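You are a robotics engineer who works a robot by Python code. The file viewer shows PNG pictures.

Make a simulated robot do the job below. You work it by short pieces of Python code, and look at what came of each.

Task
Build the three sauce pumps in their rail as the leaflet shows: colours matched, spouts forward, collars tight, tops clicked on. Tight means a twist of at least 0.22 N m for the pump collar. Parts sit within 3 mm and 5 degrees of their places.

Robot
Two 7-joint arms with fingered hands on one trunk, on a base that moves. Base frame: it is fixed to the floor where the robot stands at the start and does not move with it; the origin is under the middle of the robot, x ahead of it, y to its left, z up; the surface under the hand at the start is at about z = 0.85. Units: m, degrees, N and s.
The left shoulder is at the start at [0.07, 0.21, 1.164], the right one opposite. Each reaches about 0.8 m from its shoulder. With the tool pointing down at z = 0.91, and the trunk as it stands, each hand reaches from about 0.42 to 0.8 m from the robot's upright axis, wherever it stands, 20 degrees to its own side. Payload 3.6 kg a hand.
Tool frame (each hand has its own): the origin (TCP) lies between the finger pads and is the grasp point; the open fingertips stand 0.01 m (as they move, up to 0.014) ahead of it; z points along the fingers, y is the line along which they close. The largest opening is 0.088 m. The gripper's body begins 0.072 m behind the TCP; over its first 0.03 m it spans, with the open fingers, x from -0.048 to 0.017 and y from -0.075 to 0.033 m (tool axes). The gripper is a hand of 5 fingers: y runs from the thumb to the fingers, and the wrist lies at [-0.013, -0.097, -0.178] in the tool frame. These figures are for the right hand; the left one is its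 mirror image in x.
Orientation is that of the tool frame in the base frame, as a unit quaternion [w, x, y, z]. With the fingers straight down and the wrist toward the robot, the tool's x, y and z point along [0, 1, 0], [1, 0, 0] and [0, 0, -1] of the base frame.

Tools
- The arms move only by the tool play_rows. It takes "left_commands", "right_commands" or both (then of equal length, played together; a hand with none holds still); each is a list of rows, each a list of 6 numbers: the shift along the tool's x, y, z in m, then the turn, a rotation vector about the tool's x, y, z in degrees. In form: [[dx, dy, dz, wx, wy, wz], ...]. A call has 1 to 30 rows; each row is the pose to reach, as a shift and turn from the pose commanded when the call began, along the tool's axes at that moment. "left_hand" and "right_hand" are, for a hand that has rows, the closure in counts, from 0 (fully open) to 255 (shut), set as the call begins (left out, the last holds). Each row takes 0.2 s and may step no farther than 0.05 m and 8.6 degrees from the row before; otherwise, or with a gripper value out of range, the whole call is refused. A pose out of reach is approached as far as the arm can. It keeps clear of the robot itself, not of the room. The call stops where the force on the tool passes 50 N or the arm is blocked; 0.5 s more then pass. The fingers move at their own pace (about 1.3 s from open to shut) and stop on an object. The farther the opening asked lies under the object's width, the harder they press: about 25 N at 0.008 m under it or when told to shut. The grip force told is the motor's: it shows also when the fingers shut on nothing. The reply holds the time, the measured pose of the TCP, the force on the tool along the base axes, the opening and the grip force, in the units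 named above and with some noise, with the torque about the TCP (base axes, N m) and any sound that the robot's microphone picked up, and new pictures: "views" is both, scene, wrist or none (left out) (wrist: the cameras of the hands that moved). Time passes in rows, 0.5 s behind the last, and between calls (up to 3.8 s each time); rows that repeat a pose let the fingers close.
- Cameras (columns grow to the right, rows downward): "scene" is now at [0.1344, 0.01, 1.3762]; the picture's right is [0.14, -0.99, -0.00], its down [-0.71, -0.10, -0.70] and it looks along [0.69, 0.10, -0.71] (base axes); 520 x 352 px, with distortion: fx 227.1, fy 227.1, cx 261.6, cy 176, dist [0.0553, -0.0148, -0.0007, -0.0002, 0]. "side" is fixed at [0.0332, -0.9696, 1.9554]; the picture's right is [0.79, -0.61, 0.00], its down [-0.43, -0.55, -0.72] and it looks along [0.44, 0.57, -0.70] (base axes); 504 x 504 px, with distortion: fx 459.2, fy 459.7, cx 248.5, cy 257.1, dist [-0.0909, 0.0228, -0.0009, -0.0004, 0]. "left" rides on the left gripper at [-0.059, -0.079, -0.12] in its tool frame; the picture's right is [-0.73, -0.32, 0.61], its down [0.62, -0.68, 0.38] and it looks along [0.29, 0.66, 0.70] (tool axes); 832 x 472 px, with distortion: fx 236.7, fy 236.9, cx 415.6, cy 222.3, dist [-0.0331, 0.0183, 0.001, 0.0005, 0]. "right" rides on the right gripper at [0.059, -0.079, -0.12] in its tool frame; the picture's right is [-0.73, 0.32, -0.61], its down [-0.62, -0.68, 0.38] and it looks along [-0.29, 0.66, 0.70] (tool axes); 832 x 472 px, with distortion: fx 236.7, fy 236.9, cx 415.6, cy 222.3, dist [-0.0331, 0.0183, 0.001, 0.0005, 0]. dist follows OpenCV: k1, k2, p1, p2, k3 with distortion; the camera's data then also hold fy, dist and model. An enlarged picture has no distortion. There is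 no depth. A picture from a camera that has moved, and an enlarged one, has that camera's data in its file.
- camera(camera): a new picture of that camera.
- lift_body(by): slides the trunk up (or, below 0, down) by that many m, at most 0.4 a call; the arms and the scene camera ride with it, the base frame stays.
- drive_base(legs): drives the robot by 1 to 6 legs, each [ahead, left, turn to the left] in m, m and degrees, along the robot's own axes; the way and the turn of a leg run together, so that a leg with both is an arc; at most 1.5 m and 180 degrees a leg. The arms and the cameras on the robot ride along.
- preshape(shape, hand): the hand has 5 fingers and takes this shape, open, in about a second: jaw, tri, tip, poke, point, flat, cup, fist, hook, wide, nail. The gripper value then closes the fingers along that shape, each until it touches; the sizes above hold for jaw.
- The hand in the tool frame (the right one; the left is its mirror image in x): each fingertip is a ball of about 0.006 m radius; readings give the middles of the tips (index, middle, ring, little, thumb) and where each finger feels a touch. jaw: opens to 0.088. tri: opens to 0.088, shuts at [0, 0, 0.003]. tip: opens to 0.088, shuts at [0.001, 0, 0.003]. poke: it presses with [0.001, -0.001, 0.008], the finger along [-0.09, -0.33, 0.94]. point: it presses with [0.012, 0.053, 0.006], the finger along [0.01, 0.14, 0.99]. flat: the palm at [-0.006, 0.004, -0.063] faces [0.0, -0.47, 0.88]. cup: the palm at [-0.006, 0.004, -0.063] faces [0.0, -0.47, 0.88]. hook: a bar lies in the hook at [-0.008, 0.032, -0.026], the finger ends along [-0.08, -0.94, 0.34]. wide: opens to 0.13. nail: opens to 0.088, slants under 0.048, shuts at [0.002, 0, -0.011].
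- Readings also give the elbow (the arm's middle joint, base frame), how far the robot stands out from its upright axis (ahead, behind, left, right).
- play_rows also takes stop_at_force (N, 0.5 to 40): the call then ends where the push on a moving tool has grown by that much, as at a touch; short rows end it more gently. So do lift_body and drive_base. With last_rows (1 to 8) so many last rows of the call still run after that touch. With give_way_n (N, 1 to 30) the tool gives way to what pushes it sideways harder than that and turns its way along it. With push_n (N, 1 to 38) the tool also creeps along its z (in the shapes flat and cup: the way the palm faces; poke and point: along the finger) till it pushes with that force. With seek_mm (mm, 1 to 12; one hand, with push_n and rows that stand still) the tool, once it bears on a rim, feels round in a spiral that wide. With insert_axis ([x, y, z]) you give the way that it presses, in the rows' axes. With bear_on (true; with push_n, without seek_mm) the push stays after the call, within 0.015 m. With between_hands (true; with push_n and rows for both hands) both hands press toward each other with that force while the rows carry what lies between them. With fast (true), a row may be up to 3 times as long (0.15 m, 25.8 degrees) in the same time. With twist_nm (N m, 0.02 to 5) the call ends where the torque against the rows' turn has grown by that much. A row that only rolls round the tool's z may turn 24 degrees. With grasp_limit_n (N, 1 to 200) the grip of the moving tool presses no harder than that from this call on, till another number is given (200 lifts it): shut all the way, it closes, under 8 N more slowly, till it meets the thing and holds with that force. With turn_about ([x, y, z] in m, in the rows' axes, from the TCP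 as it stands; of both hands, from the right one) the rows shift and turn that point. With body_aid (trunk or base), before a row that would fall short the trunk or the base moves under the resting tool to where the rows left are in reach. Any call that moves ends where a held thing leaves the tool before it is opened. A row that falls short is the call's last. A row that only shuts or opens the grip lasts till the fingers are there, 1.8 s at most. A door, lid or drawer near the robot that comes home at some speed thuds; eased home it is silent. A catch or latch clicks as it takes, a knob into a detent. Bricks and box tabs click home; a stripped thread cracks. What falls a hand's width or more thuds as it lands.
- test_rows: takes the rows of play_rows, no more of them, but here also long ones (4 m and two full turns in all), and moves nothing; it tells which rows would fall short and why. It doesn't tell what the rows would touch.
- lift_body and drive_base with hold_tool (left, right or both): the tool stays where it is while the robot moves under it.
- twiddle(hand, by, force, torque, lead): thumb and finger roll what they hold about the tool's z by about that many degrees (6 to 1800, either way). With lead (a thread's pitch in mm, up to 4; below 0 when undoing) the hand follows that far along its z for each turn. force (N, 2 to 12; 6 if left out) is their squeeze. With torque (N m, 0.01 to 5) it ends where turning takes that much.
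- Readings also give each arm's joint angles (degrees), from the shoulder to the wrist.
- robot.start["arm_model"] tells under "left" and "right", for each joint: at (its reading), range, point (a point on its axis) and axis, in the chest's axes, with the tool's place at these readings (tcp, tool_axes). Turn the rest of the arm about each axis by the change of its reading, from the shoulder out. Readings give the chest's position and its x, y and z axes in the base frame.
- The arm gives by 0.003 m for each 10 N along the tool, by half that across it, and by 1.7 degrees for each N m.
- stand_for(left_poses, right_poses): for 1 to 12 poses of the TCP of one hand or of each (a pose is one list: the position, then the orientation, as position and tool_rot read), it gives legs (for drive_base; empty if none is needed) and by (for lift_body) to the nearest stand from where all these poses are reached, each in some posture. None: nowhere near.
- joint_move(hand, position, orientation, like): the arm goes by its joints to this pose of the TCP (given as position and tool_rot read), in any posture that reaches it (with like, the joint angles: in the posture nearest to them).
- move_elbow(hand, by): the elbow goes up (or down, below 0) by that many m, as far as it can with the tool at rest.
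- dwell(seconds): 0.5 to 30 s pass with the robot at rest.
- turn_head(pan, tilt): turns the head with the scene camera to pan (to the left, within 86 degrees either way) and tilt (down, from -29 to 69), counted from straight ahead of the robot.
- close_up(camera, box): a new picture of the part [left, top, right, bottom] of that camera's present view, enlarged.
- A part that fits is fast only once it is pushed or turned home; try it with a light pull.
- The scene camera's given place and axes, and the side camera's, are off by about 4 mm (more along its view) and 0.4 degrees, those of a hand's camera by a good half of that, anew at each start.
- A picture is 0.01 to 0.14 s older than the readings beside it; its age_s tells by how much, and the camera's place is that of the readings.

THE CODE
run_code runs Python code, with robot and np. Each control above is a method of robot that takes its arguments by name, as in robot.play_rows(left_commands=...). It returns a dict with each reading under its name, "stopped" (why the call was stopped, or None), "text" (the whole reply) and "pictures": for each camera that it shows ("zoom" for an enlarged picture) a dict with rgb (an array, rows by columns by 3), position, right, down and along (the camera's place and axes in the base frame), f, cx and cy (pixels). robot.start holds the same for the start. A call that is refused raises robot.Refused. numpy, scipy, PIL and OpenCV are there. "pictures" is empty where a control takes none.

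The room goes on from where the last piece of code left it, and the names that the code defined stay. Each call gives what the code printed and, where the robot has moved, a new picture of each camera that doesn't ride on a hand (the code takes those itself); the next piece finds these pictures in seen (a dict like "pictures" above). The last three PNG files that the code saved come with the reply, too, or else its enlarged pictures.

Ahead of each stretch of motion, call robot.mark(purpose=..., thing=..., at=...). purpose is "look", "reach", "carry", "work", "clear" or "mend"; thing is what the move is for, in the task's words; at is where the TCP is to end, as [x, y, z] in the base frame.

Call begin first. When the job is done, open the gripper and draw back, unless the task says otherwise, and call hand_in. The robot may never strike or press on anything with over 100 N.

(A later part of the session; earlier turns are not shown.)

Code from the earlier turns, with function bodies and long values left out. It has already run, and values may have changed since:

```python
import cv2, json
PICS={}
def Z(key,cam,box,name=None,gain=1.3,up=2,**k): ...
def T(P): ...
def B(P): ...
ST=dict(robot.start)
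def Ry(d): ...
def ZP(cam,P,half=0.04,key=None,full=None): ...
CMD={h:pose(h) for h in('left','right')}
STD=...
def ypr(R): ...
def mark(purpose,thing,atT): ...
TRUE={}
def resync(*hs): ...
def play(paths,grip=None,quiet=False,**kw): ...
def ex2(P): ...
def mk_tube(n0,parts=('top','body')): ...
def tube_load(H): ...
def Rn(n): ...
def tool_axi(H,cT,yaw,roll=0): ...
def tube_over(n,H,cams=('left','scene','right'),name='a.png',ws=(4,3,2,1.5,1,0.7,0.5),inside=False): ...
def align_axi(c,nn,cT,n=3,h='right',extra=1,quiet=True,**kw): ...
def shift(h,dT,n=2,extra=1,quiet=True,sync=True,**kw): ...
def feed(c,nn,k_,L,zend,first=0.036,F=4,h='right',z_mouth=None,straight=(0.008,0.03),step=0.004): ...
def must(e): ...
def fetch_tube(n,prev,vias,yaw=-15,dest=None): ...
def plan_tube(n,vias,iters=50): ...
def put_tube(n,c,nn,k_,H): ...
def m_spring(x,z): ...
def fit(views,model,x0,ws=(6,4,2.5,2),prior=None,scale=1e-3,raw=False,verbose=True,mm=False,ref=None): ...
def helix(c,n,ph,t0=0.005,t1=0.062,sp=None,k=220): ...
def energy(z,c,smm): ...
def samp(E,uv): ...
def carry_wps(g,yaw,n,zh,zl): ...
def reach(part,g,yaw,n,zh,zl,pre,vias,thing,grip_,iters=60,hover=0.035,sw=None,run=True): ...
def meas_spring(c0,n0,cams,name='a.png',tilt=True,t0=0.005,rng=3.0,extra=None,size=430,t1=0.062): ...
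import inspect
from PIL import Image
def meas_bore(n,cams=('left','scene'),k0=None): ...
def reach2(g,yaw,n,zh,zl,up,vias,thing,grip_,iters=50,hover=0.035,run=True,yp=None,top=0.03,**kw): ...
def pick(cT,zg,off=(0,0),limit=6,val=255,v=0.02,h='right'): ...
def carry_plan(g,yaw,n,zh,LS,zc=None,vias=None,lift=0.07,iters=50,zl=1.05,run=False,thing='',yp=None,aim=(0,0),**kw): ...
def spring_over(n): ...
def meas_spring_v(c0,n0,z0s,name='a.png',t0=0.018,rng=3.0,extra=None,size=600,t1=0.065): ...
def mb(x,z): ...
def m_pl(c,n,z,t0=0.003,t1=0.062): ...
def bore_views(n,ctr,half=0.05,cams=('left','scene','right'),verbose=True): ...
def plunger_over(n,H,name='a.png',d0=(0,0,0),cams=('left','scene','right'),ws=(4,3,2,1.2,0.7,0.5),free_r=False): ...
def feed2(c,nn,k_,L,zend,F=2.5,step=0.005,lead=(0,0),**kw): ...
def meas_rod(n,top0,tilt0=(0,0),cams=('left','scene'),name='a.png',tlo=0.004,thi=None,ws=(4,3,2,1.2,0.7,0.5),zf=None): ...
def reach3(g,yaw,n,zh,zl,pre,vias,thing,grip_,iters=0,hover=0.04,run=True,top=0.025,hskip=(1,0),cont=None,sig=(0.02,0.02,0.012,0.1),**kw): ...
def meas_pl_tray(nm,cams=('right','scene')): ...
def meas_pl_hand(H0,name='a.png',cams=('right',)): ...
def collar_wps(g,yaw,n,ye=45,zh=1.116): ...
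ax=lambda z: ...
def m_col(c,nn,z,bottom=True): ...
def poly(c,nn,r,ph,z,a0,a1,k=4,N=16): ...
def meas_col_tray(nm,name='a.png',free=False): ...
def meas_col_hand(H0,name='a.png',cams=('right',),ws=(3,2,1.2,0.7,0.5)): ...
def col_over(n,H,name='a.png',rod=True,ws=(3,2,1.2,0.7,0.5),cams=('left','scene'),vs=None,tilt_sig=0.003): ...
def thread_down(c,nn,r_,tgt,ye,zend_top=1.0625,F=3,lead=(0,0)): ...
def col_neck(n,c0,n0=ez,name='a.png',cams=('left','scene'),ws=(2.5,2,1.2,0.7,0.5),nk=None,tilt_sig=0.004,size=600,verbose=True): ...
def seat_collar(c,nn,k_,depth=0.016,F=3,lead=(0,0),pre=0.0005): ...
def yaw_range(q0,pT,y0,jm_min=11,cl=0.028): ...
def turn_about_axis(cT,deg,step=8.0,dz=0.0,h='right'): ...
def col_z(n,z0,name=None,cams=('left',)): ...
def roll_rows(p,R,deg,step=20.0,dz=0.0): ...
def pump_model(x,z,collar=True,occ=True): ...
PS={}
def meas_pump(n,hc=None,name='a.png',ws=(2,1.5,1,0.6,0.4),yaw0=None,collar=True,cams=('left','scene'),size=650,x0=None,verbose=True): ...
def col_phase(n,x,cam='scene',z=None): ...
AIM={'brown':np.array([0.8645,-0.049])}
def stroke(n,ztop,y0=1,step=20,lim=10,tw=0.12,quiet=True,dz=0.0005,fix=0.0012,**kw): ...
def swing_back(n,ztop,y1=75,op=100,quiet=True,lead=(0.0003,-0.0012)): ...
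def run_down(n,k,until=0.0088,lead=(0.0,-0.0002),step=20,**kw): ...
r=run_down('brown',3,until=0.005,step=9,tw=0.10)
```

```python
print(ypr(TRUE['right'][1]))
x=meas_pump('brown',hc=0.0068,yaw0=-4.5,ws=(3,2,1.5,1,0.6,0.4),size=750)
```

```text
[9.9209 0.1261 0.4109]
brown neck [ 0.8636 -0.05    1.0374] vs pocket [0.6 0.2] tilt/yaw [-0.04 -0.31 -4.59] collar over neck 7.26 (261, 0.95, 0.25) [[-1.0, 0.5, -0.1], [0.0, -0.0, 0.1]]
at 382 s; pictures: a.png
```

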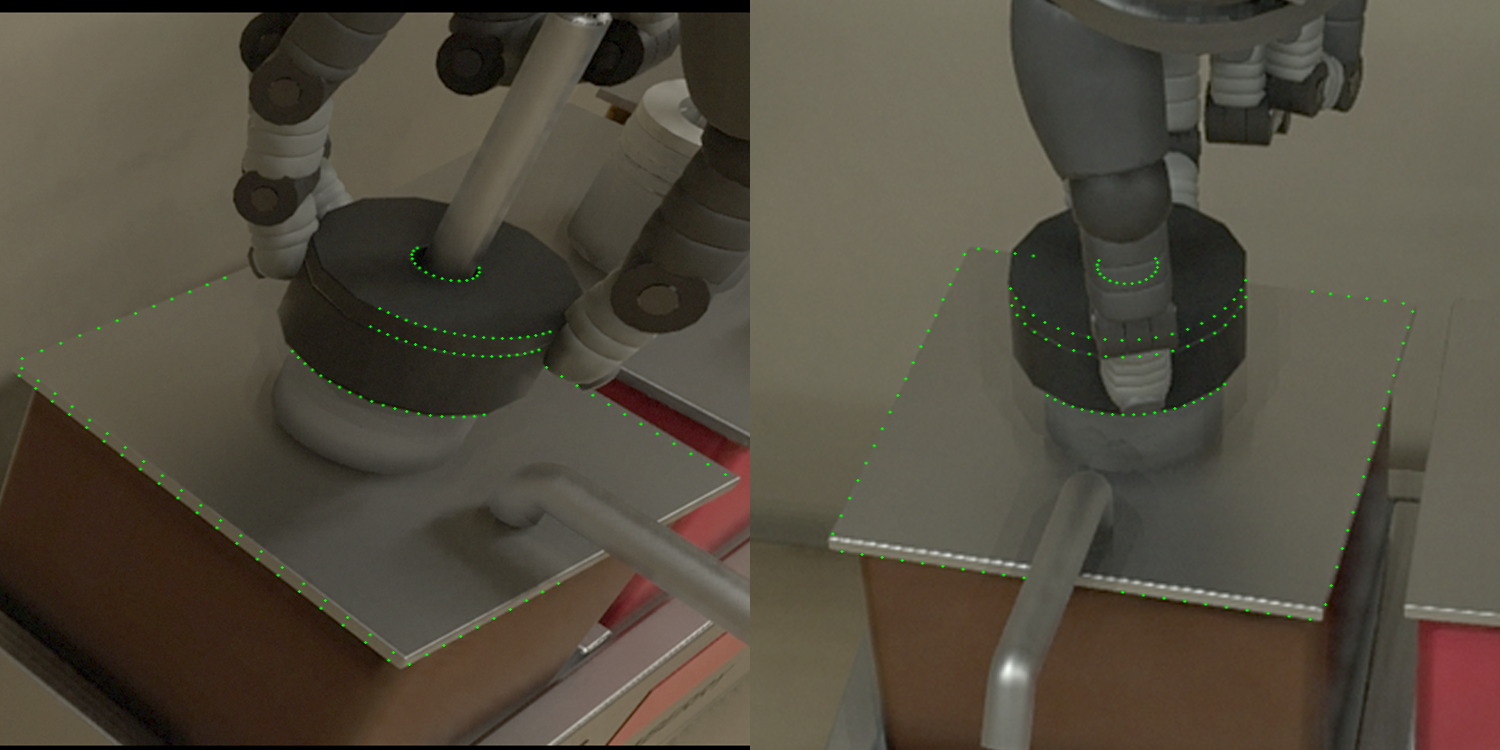

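```python
AIM['brown']=np.array([0.8636,-0.0498])
def torque_mean(k=12):
    v=[]; f=[]
    for i in range(k):
        r=robot.camera(camera='right')
        if 'right_wrist_torque' not in r: return None
        v.append(T(r['right_wrist_torque'])); f.append(T(r['right_wrist_force']))
    return np.round(np.mean(v,0),3),np.round(np.std(v,0),3),np.round(np.mean(f,0),2)
print('held',torque_mean(6))
r=swing_back('brown',1.0443,y1=58,lead=(0,0),quiet=False); print('open',torque_mean(8))
r=stroke('brown',1.0443,y0=8,step=3.0,lim=200,tw=0.29,dz=0.0002,quiet=False); print('tight',torque_mean(8))
x=meas_pump('brown',hc=0.0068,yaw0=-7,ws=(4,3,2,1.5,1,0.6,0.4),size=750)
```

```text
held None
t 384.5 stopped None chest [ 0.2423 -0.1491  1.191 ] {'stops so far': 1}
  right T [ 0.8653 -0.0495  1.0424] ypr [58.1  0.  -0.2] cmd-true [-1.7 -0.3 -0.9] F [0.2 0.5 0.2] M [-0.02 -0.01 -0.02] w 0.0553 grip 0.0
     q [ 90   2 -84  54  92 -58  -8] sw -95 elbow [ 0.6146 -0.3464  1.1972] [(-0.013, 'parts', 'knuck'), (0.027, 'leaf', 'upper')]
open None
t 387.5 stopped stopped in row 7 (right hand): the torque grew by the amount asked; the commanded pose is now the measured one chest [ 0.2431 -0.1504  1.1933] {'right_touch': [[0.009, 0.0196, 0.0026], [-0.0067, 0.0201, 0.0031], None, None, [-0.0025, -0.0226, 0.002]], 'stops so far': 1, 'stopped in row 7 (right hand)': 'the torque grew by the amount asked; the commanded pose is now the measured one'}
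  right T [ 0.8632 -0.0491  1.0412] ypr [43.5  0.1 -0.3] cmd-true [0. 0. 0.] F [ 3.3 -0.5  1.4] M [ 0.04 -0.01  0.36] w 0.0306 grip 25.1
     q [ 93   4 -90  62  83 -55  17] sw -88 elbow [ 0.6136 -0.3543  1.2109] [(-0.015, 'parts', 'knuck'), (0.038, 'leaf', 'upper')]
tight None
brown neck [ 0.8631 -0.0506  1.0374] vs pocket [ 0.1 -0.4] tilt/yaw [-0.23 -0.14 -4.85] collar over neck 6.98 (266, 0.92, 0.37) [[-0.1, 0.7, 1.2], [-0.0, -0.0, 0.1]]
at 388 s; pictures: scene, side, a.png
```

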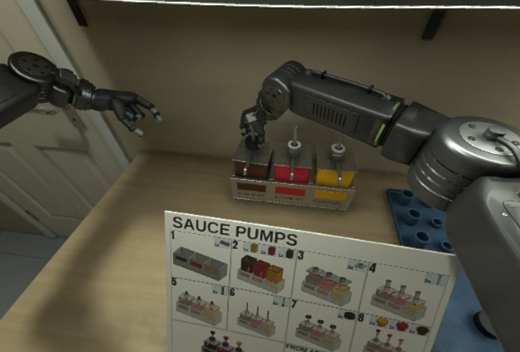

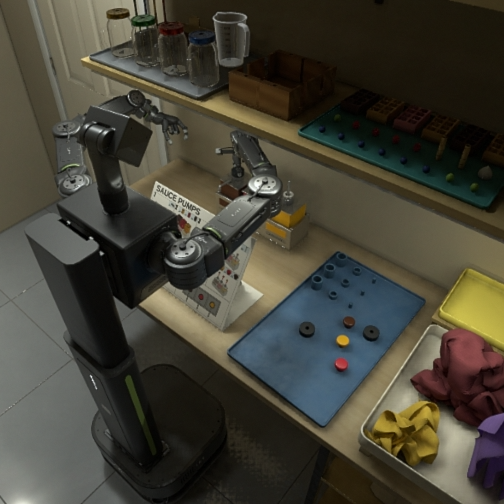

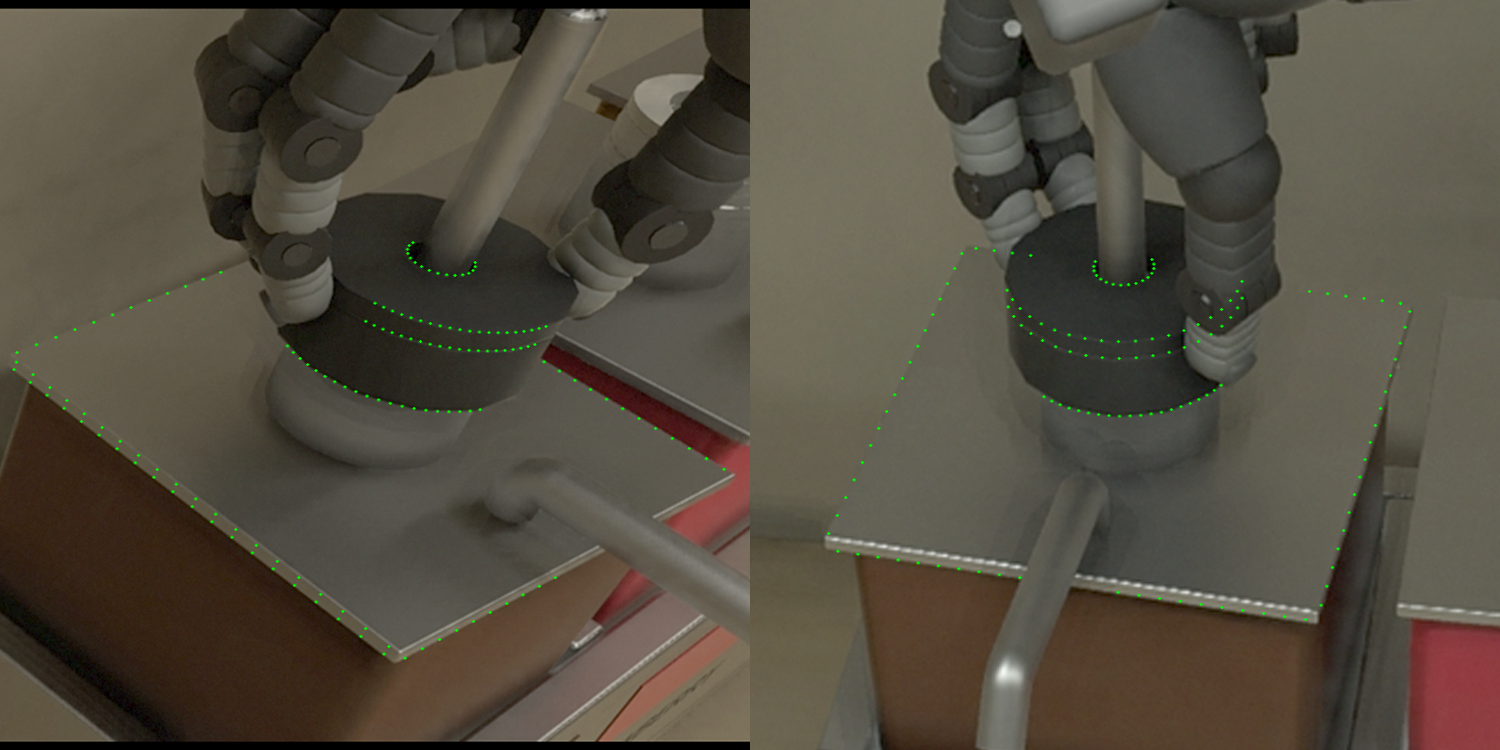

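```python
print('sound' in ST['text'], [k for k in r if k not in STD])
def ease_back(n,deg,tw=0.52,step=3.0):
    resync('right'); p,R=CMD['right']; path=roll_rows(p,R,deg,step)
    return play({'right':path},twist_nm=tw)
mark('work','spout of the chocolate pump forward',T(CMD['right'][0]))
r=ease_back('brown',10.5)
x=meas_pump('brown',yaw0=-1,ws=(4,3,2,1.5,1,0.6,0.4),size=750)
```

```text
False ['right_touch', "right joints allow a turn about the tool's z of", 'stops so far', 'stopped in row 7 (right hand)']
t 389.0 stopped None chest [ 0.2427 -0.1507  1.1933] {'right_touch': [[0.0072, 0.0213, 0.0032], [-0.0072, 0.018, 0.0029], None, None, [0.0032, -0.024, 0.0031]], 'stops so far': 1}
  right T [ 0.8638 -0.0505  1.0427] ypr [53.7 -0.3 -0.5] cmd-true [-0.6  1.4 -1.5] F [ 2.1 -2.   2.5] M [-0.02 -0.01  0.23] w 0.0315 grip 24.7
     q [ 91   4 -86  57  89 -56   0] sw -93 elbow [ 0.6179 -0.3541  1.2011] [(-0.015, 'parts', 'knuck'), (0.031, 'leaf', 'upper')]
brown neck [ 0.8622 -0.05    1.0374] vs pocket [-0.8  0.2] tilt/yaw [-0.26 -0.54 -4.27] collar over neck 6.93 (270, 0.91, 0.39) [[-0.5, 0.3, 1.3], [0.0, -0.0, 0.1]]
at 389 s; pictures: scene, side, a.png
```

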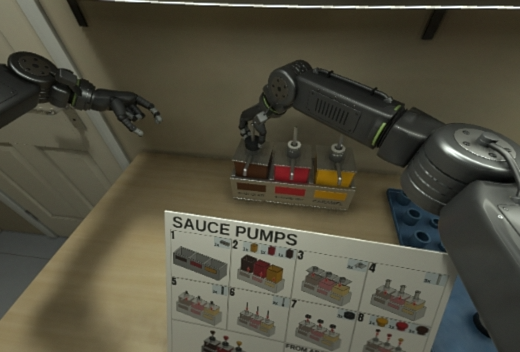

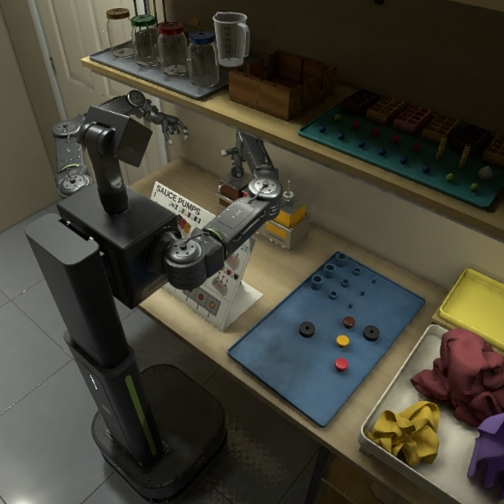

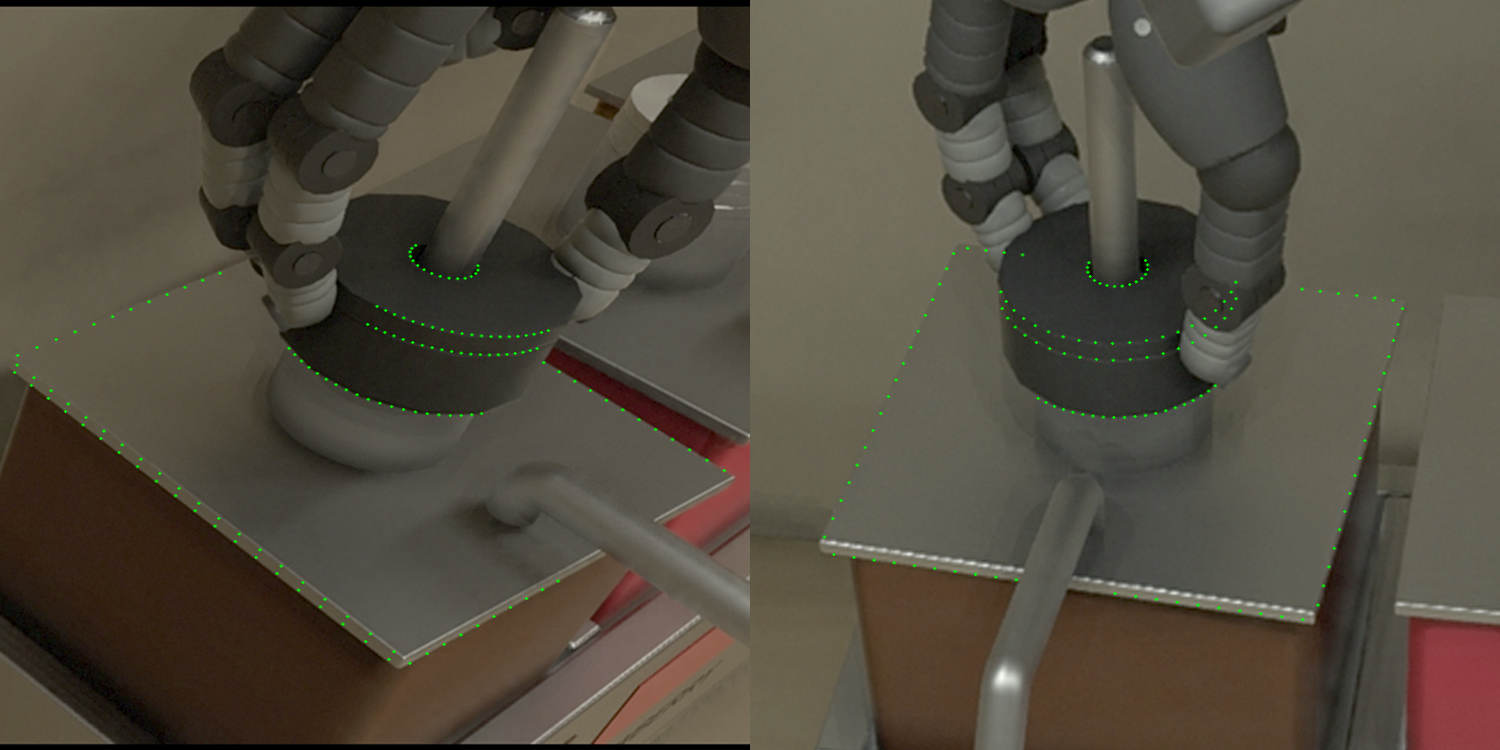

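```python
resync('right'); p,R=CMD['right']; p1=p+B([0.0,0.0005,0.0])
path=[(p,R),(p1,R)]+roll_rows(p1,R,5.0,2.5)
r=play({'right':path},grip={'right':255},grasp_limit_n=8,twist_nm=0.40)
x=meas_pump('brown',yaw0=-1,ws=(4,3,2,1.5,1,0.6,0.4),size=750)
```

```text
t 390.3 stopped None chest [ 0.2425 -0.1505  1.1933] {'right_touch': [[0.0075, 0.0199, 0.0039], [-0.0057, 0.0188, 0.0028], None, None, [0.0031, -0.0248, 0.0032]], 'stops so far': 1}
  right T [ 0.8627 -0.0496  1.043 ] ypr [58.2 -0.3 -0.4] cmd-true [ 1.1 -0.4 -0.4] F [ 2.9 -0.8  2.1] M [ 0.05 -0.03 -0.01] w 0.0367 grip 8.5
     q [ 90   3 -84  55  91 -58  -8] sw -95 elbow [ 0.6149 -0.3462  1.202 ] [(-0.014, 'parts', 'knuck'), (0.028, 'leaf', 'upper')]
brown neck [ 0.8609 -0.0493  1.0374] vs pocket [-2.1  0.8] tilt/yaw [-0.36 -0.26 -4.2 ] collar over neck 7.14 (254, 0.89, 0.31) [[-0.4, -0.4, 0.0], [0.0, 0.0, 0.1]]
at 390 s; pictures: scene, side, a.png
```

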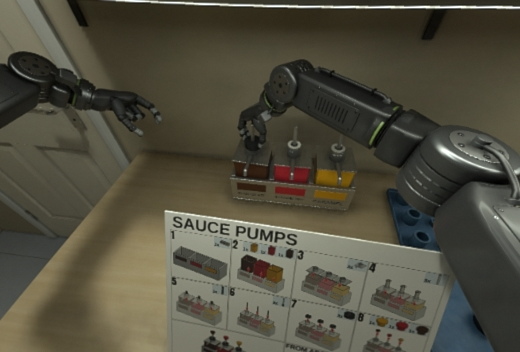

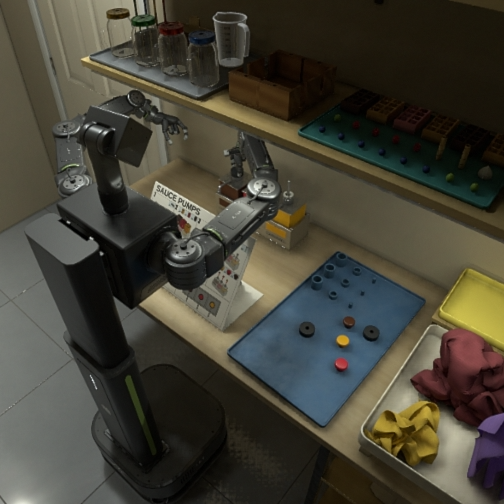

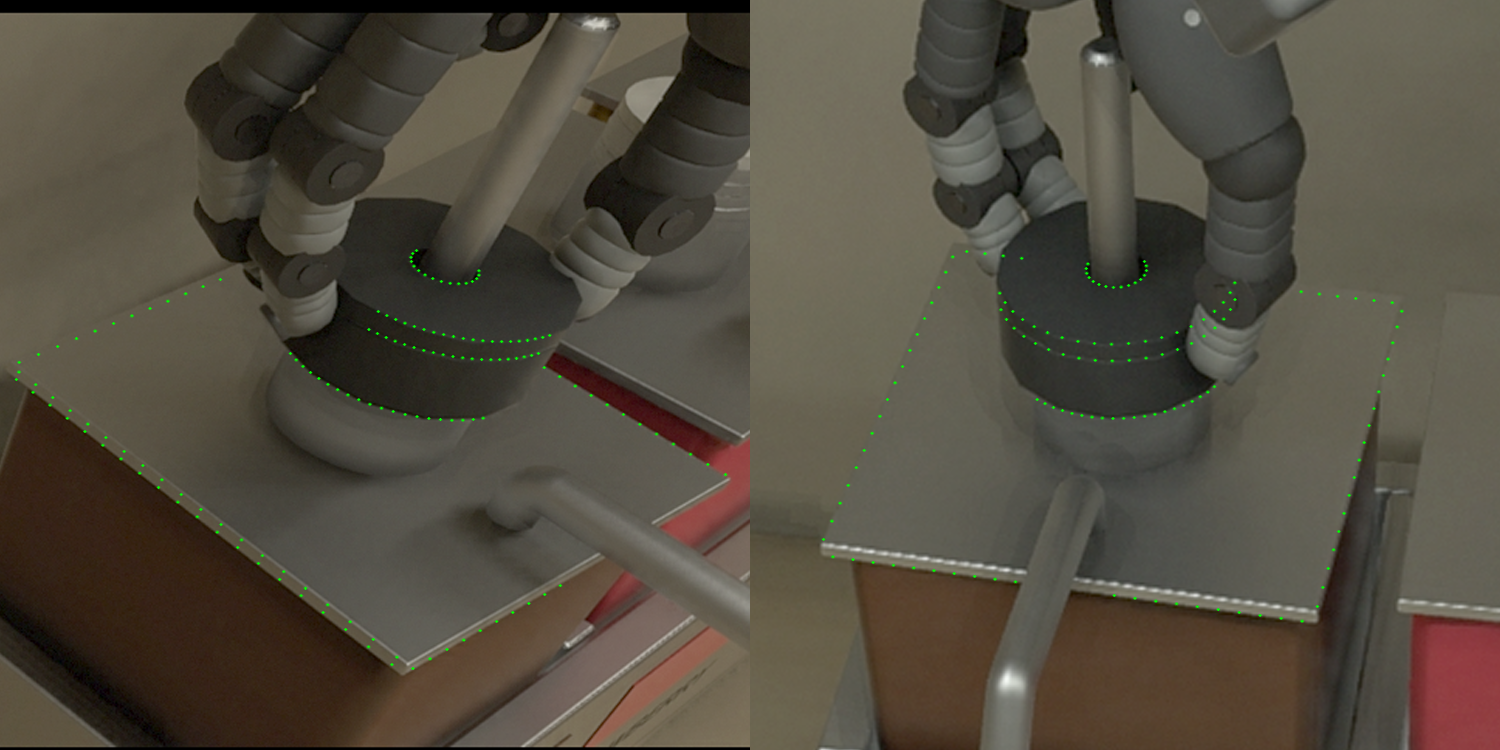

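```python
resync('right'); p,R=CMD['right']; p1=p+B([0.0017,-0.0002,0.0003])
path=[(p+(p1-p)*(i+1)/3,RR) for i,(pp,RR) in enumerate(roll_rows(p,R,6.0,2.0))]
r=play({'right':path},twist_nm=0.11)
x=meas_pump('brown',yaw0=-1,ws=(4,3,2,1.5,1,0.6,0.4),size=750,x0=np.r_[B([0.863,-0.05,1.0373]),0,0,0,0.007])
```

```text
t 391.3 stopped None chest [ 0.2429 -0.1501  1.1933] {'right_touch': [[0.0065, 0.021, 0.0027], [-0.0055, 0.0184, 0.0027], None, None, [0.0019, -0.0242, 0.0031]], 'stops so far': 1}
  right T [ 0.8636 -0.0485  1.0419] ypr [64.3  0.1 -0.3] cmd-true [ 0.8 -1.3  1.5] F [ 1.5 -0.5 -0.9] M [ 0.02  0.01 -0.11] w 0.0378 grip 7.7
     q [ 89   1 -81  50  95 -60 -18] sw -98 elbow [ 0.6139 -0.3421  1.1937] [(-0.014, 'parts', 'knuck'), (0.025, 'leaf', 'upper')]
brown neck [ 0.8616 -0.0489  1.0373] vs pocket [-1.4  1.3] tilt/yaw [ 0.   -0.21  2.6 ] collar over neck 7.16 (270, 0.92, 0.32) [[0.2, -0.1, -0.7], [-0.0, 0.0, 0.0]]
at 391 s; pictures: scene, side, a.png
```

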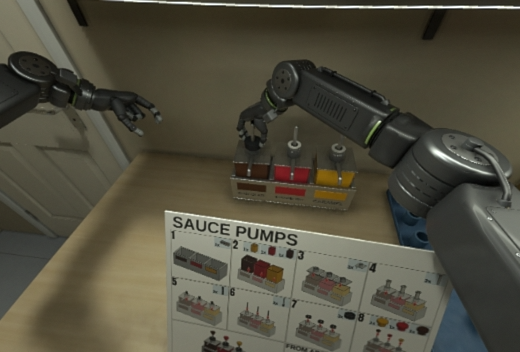

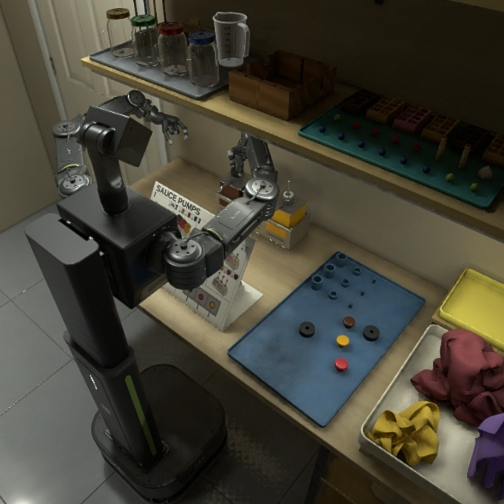

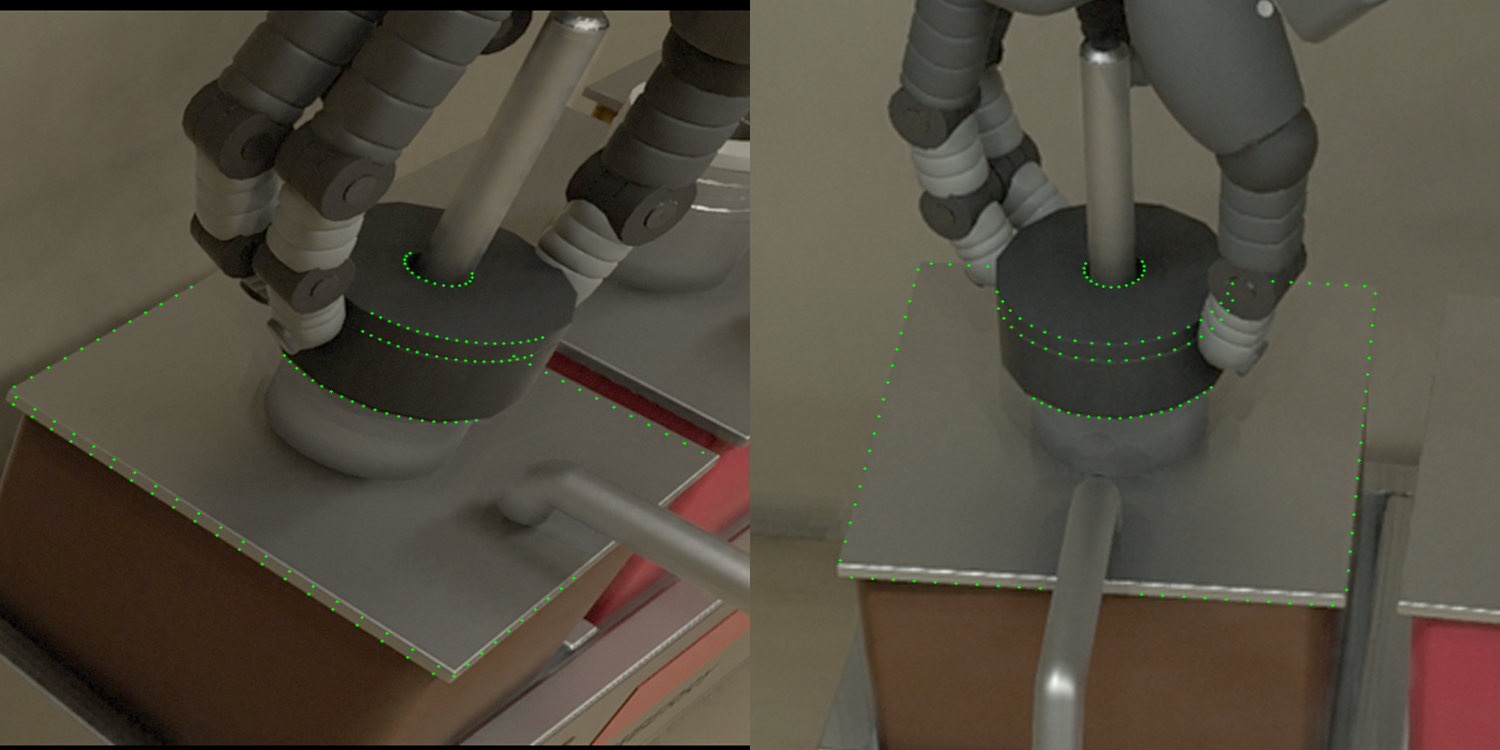

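```python
resync('right'); p,R=CMD['right']; p1=p+B([0.0008,-0.0006,0.0])
path=[(p+(p1-p)*(i+1)/2,RR) for i,(pp,RR) in enumerate(roll_rows(p,R,-3.6,2.0))]
r=play({'right':path})
x=meas_pump('brown',yaw0=0,ws=(4,3,2,1.5,1,0.6,0.4),size=750,x0=np.r_[B([0.863,-0.05,1.0373]),0,0,0,0.007])
```

```text
t 392.0 stopped None chest [ 0.2403 -0.1492  1.1928] {'right_touch': [[0.0077, 0.0198, 0.0025], [-0.006, 0.0203, 0.003], None, None, [-0.001, -0.0244, 0.0026]], 'stops so far': 1}
  right T [ 0.8638 -0.0497  1.0425] ypr [60.8  0.1 -0.2] cmd-true [ 0.6  0.6 -0.7] F [-0.9  0.2  0.4] M [ 0.   -0.04 -0.02] w 0.0374 grip 7.9
     q [ 90   2 -82  52  93 -59 -13] sw -97 elbow [ 0.6143 -0.3448  1.1974] [(-0.014, 'parts', 'knuck'), (0.026, 'leaf', 'upper')]
brown neck [ 0.8632 -0.05    1.0373] vs pocket [0.2 0.1] tilt/yaw [-0.25 -0.11  4.49] collar over neck 7.01 (275, 0.94, 0.36) [[0.6, 1.4, -0.9], [-0.0, -0.1, -0.0]]
at 392 s; pictures: scene, side, a.png
```

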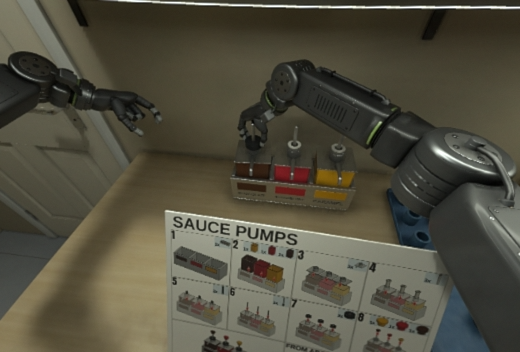

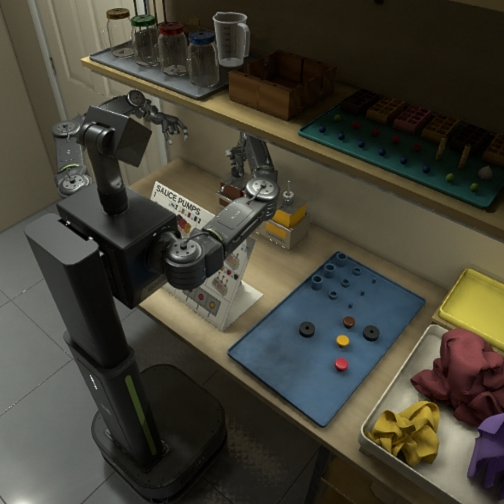

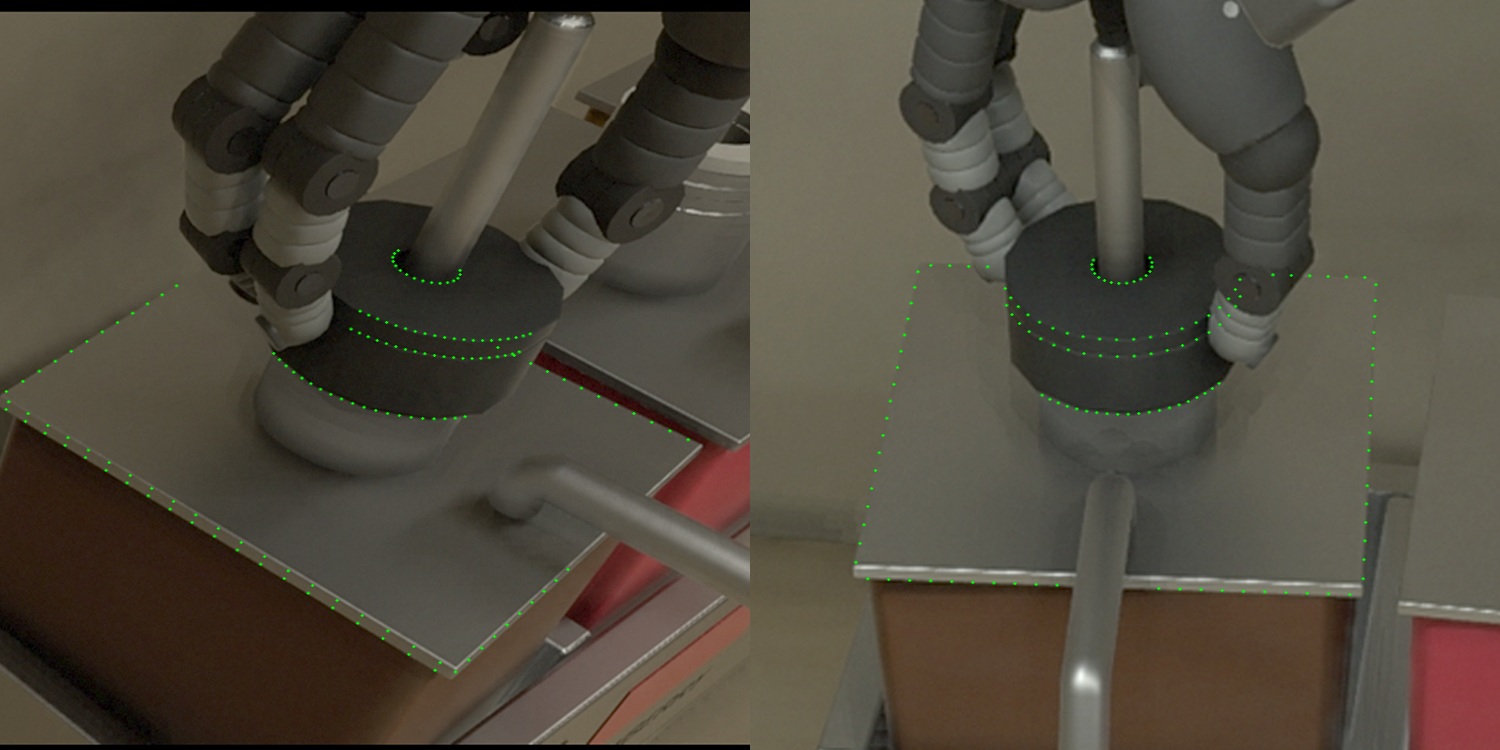

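```python
import os,glob
fs=sorted(glob.glob('*_zoom.png'),key=lambda f:int(f.split('_')[0])); print(os.getcwd(),len(fs),fs[-14:])
im=Image.open(fs[-1]); print(im.info)
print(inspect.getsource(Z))
```

```text
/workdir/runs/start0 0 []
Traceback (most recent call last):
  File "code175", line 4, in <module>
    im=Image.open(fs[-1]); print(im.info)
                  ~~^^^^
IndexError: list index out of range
at 392 s; pictures: none, as the robot has not moved
```

```python
print(os.listdir('.')[:30]); z=ZP('scene',B([0.863,-0.05,1.03]),0.05); print({k:(v if k!='rgb' else v.shape) for k,v in z.items()})
r=robot.close_up(camera='scene',box=[230,110,280,160]); print(r['text']); print(list(PICS)[-10:])
```

```text
['now.json', '.link', '.new', 'a.png', '.mark', 'c.png', '.shown', 'printed.txt', 'pics', 'x.png', 'b.png']
{'position': array([ 0.395 , -0.0509,  1.4062]), 'right': array([ 0.3554, -0.9347,  0.0013]), 'down': array([-0.6673, -0.2547, -0.6999]), 'along': array([ 0.6545,  0.2479, -0.7142]), 'f': 1359.8, 'cx': 308.0, 'cy': 367.4, 'age_s': 0.052, 'rgb': (353, 520, 3), 'cam': 'scene'}
7.11 times; it has an f, cx and cy of its own
['side_Nbrown', 'right_Nbrown', 'left_Nred', 'scene_Nred', 'side_Nred', 'right_Nred', 'left_Nyellow', 'scene_Nyellow', 'side_Nyellow', 'right_Nyellow']
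at 392 s; pictures: 1544_zoom.png, 1545_zoom.png
```

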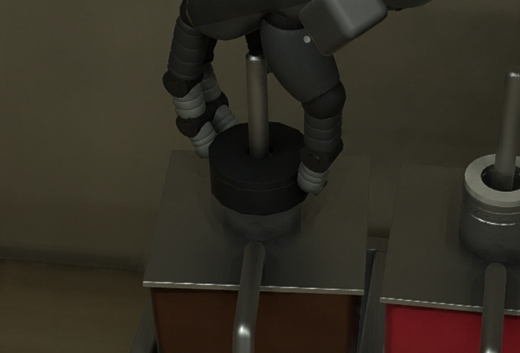

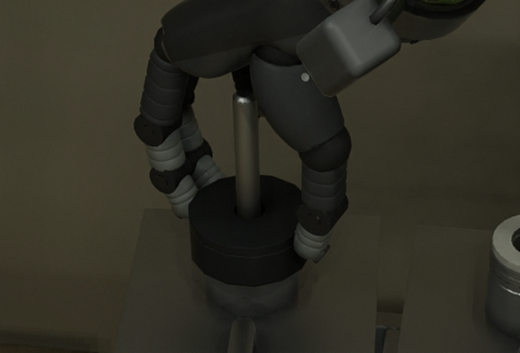

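```python
fs=sorted(glob.glob('pics/*_zoom.png'),key=lambda f:int(os.path.basename(f).split('_')[0])); print(len(fs),fs[-16:])
for f in fs[-16:]:
    im=Image.open(f); print(f,im.size,{k:str(v)[:330] for k,v in im.info.items()})
```

```text
470 ['pics/1486_zoom.png', 'pics/1488_zoom.png', 'pics/1494_zoom.png', 'pics/1496_zoom.png', 'pics/1507_zoom.png', 'pics/1509_zoom.png', 'pics/1515_zoom.png', 'pics/1517_zoom.png', 'pics/1523_zoom.png', 'pics/1525_zoom.png', 'pics/1531_zoom.png', 'pics/1533_zoom.png', 'pics/1539_zoom.png', 'pics/1541_zoom.png', 'pics/1544_zoom.png', 'pics/1545_zoom.png']
pics/1486_zoom.png (832, 474) {}
pics/1488_zoom.png (520, 353) {}
pics/1494_zoom.png (832, 474) {}
pics/1496_zoom.png (520, 353) {}
pics/1507_zoom.png (832, 474) {}
pics/1509_zoom.png (520, 353) {}
pics/1515_zoom.png (832, 474) {}
pics/1517_zoom.png (520, 353) {}
pics/1523_zoom.png (832, 474) {}
pics/1525_zoom.png (520, 353) {}
pics/1531_zoom.png (832, 474) {}
pics/1533_zoom.png (520, 353) {}
pics/1539_zoom.png (832, 474) {}
pics/1541_zoom.png (520, 353) {}
pics/1544_zoom.png (520, 353) {}
pics/1545_zoom.png (520, 353) {}
at 392 s; pictures: none, as the robot has not moved
```

```python
print([os.path.basename(f) for f in glob.glob('pics/1509*')])
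tiles=[]
for f in ('pics/1509_zoom.png','pics/1541_zoom.png'):
    a=np.array(Image.open(f).convert('RGB')).astype(np.float32); a=a[95:205,200:320]
    a=np.clip((a/90)**0.7*255,0,255).astype(np.uint8); tiles.append(cv2.resize(a,None,fx=6,fy=6,interpolation=cv2.INTER_CUBIC))
Image.fromarray(np.hstack(tiles)).save('a.png')
tiles=[]
for f in ('pics/1507_zoom.png','pics/1539_zoom.png'):
    a=np.array(Image.open(f).convert('RGB')).astype(np.float32); a=a[110:290,320:560]
    a=np.clip((a/90)**0.7*255,0,255).astype(np.uint8); tiles.append(cv2.resize(a,None,fx=3,fy=3,interpolation=cv2.INTER_CUBIC))
Image.fromarray(np.hstack(tiles)).save('b.png')
```

```text
['1509_zoom.json', '1509_zoom.png']
at 392 s; pictures: a.png, b.png
```

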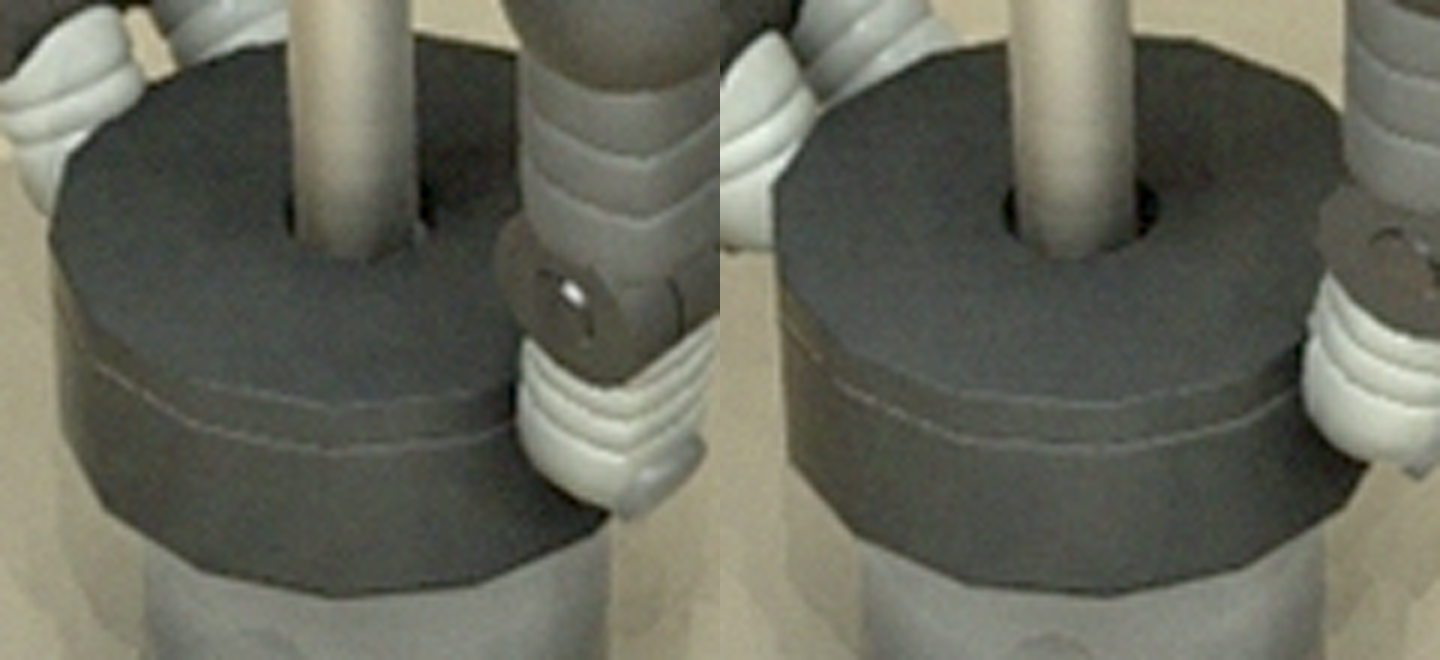

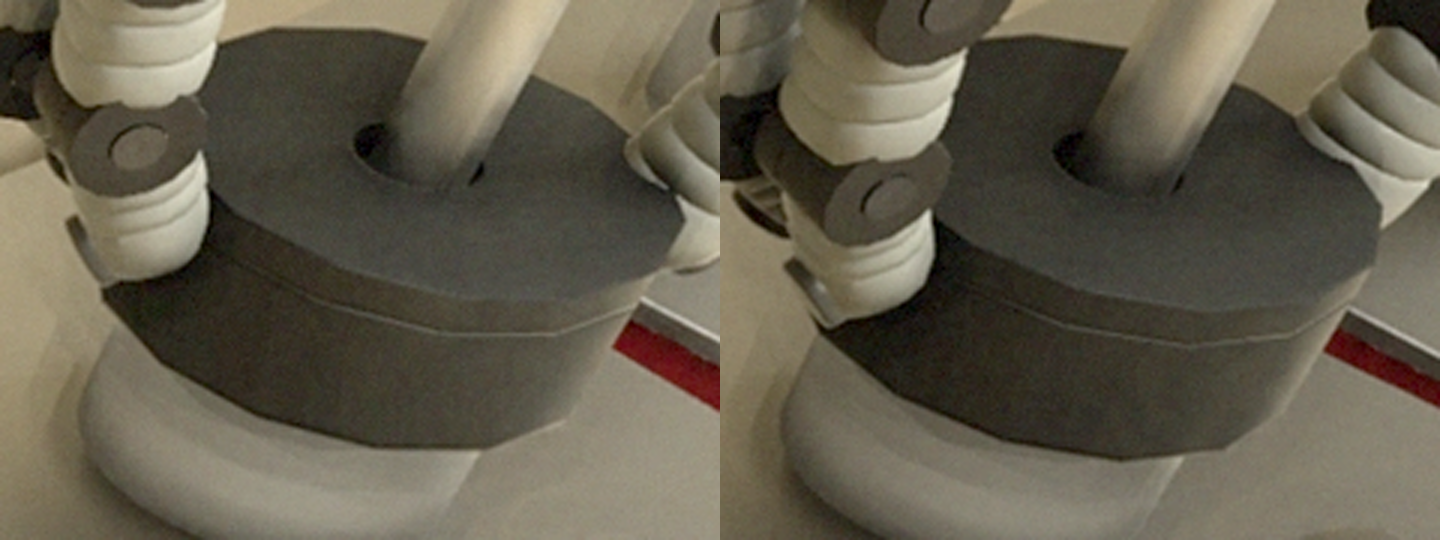

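```python
resync('right'); p,R=CMD['right']
r=play({'right':roll_rows(p,R,-5.0,1.7)})
x=meas_pump('brown',yaw0=0.5,ws=(4,3,2,1.5,1,0.6,0.4),size=750,x0=np.r_[B([0.863,-0.05,1.0373]),0,0,0,0.007])
```

```text
t 393.0 stopped None chest [ 0.2406 -0.1491  1.1928] {'right_touch': [[0.0078, 0.0207, 0.0028], [-0.0055, 0.0195, 0.0034], None, None, [-0.0026, -0.024, 0.0017]], 'stops so far': 1}
  right T [ 0.8645 -0.0501  1.0417] ypr [56.1 -0.2 -0.3] cmd-true [-0.7  0.4  0.8] F [-0.5  0.6  0.1] M [-0.02 -0.01  0.07] w 0.0373 grip 8.0
     q [ 90   3 -84  56  89 -57  -5] sw -95 elbow [ 0.6166 -0.351   1.1989] [(-0.016, 'parts', 'knuck'), (0.028, 'leaf', 'upper')]
brown neck [ 0.8636 -0.0511  1.0372] vs pocket [ 0.6 -0.9] tilt/yaw [ 0.03 -0.2   3.16] collar over neck 7.31 (268, 0.92, 0.31) [[1.3, 0.3, -1.1], [-0.0, -0.0, -0.0]]
at 393 s; pictures: scene, side, a.png
```

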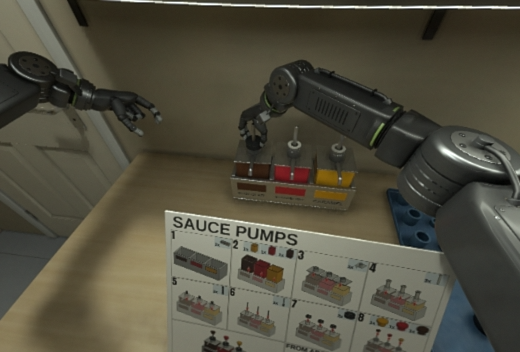

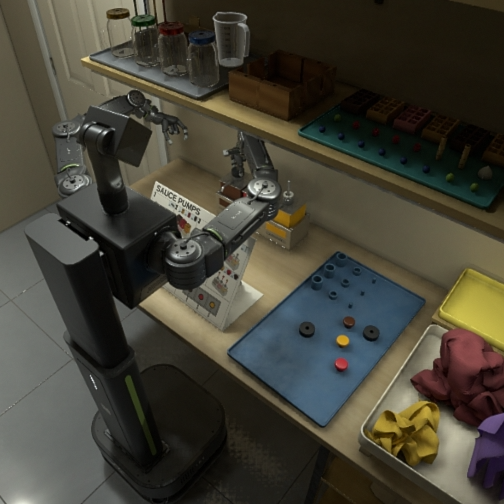

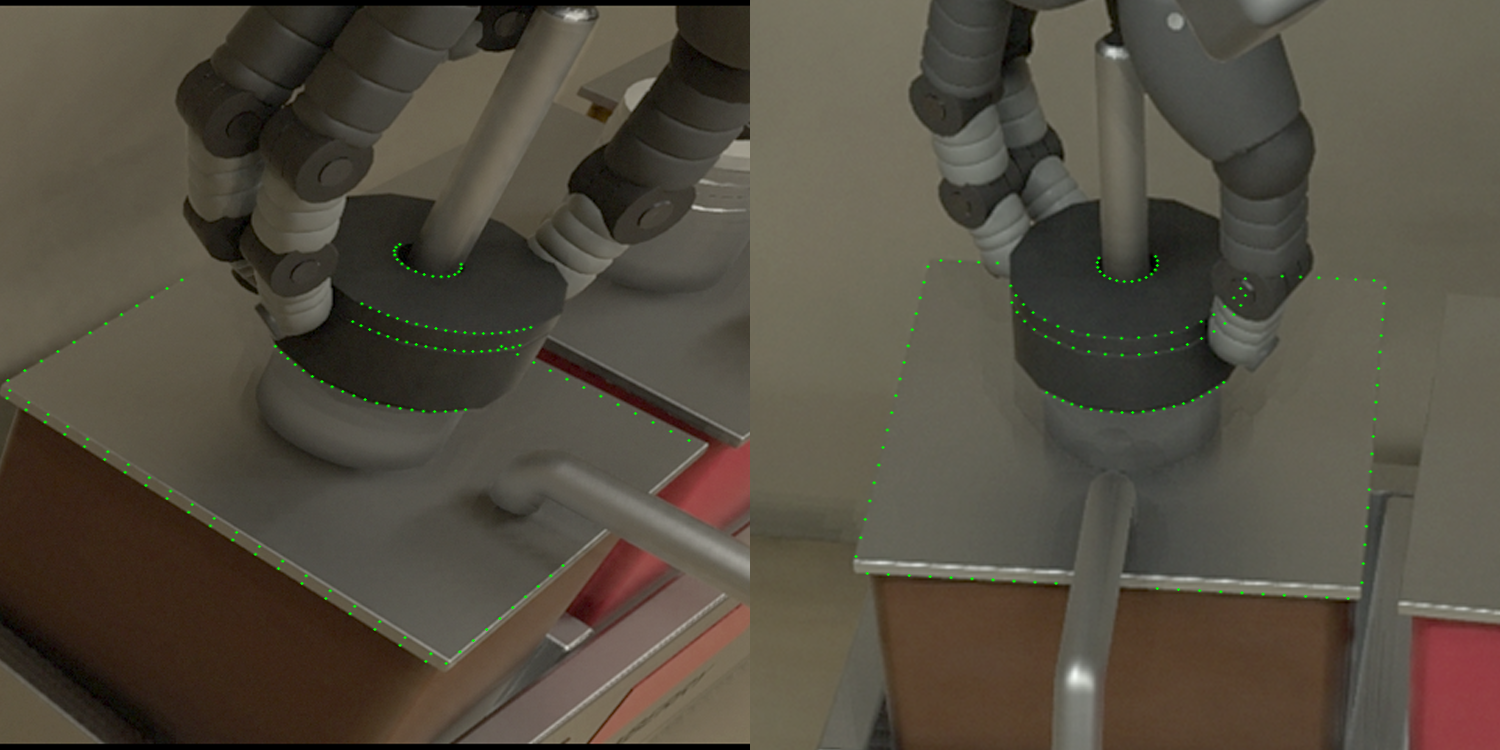

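```python
resync('right'); p,R=CMD['right']; p1=p+B([-0.0005,0.0005,0.0])
r=play({'right':[(p+(p1-p)*(i+1)/2,RR) for i,(pp,RR) in enumerate(roll_rows(p,R,-3.0,1.5))]})
x=meas_pump('brown',yaw0=0.5,ws=(4,3,2,1.5,1,0.6,0.4),size=750,x0=np.r_[B([0.863,-0.05,1.0373]),0,0,0,0.007])
```

```text
t 394.0 stopped None chest [ 0.2405 -0.1493  1.1932] {'right_touch': [[0.0071, 0.0203, 0.0036], [-0.0047, 0.0206, 0.0023], None, None, [-0.0007, -0.0237, 0.0022]], 'stops so far': 1}
  right T [ 0.8652 -0.0487  1.0411] ypr [53.1 -0.2 -0.3] cmd-true [-1.2 -0.8  0.6] F [0.2 0.4 0.3] M [ 0.01 -0.04  0.07] w 0.0373 grip 7.8
     q [ 91   3 -87  57  89 -56   0] sw -92 elbow [ 0.6143 -0.3531  1.2036] [(-0.015, 'parts', 'knuck'), (0.032, 'leaf', 'upper')]
brown neck [ 0.8631 -0.0496  1.0373] vs pocket [0.1 0.6] tilt/yaw [-0.21 -0.07 -0.5 ] collar over neck 7.0 (272, 0.94, 0.32) [[0.1, 2.1, -0.4], [-0.0, -0.1, 0.0]]
at 394 s; pictures: scene, side, a.png
```

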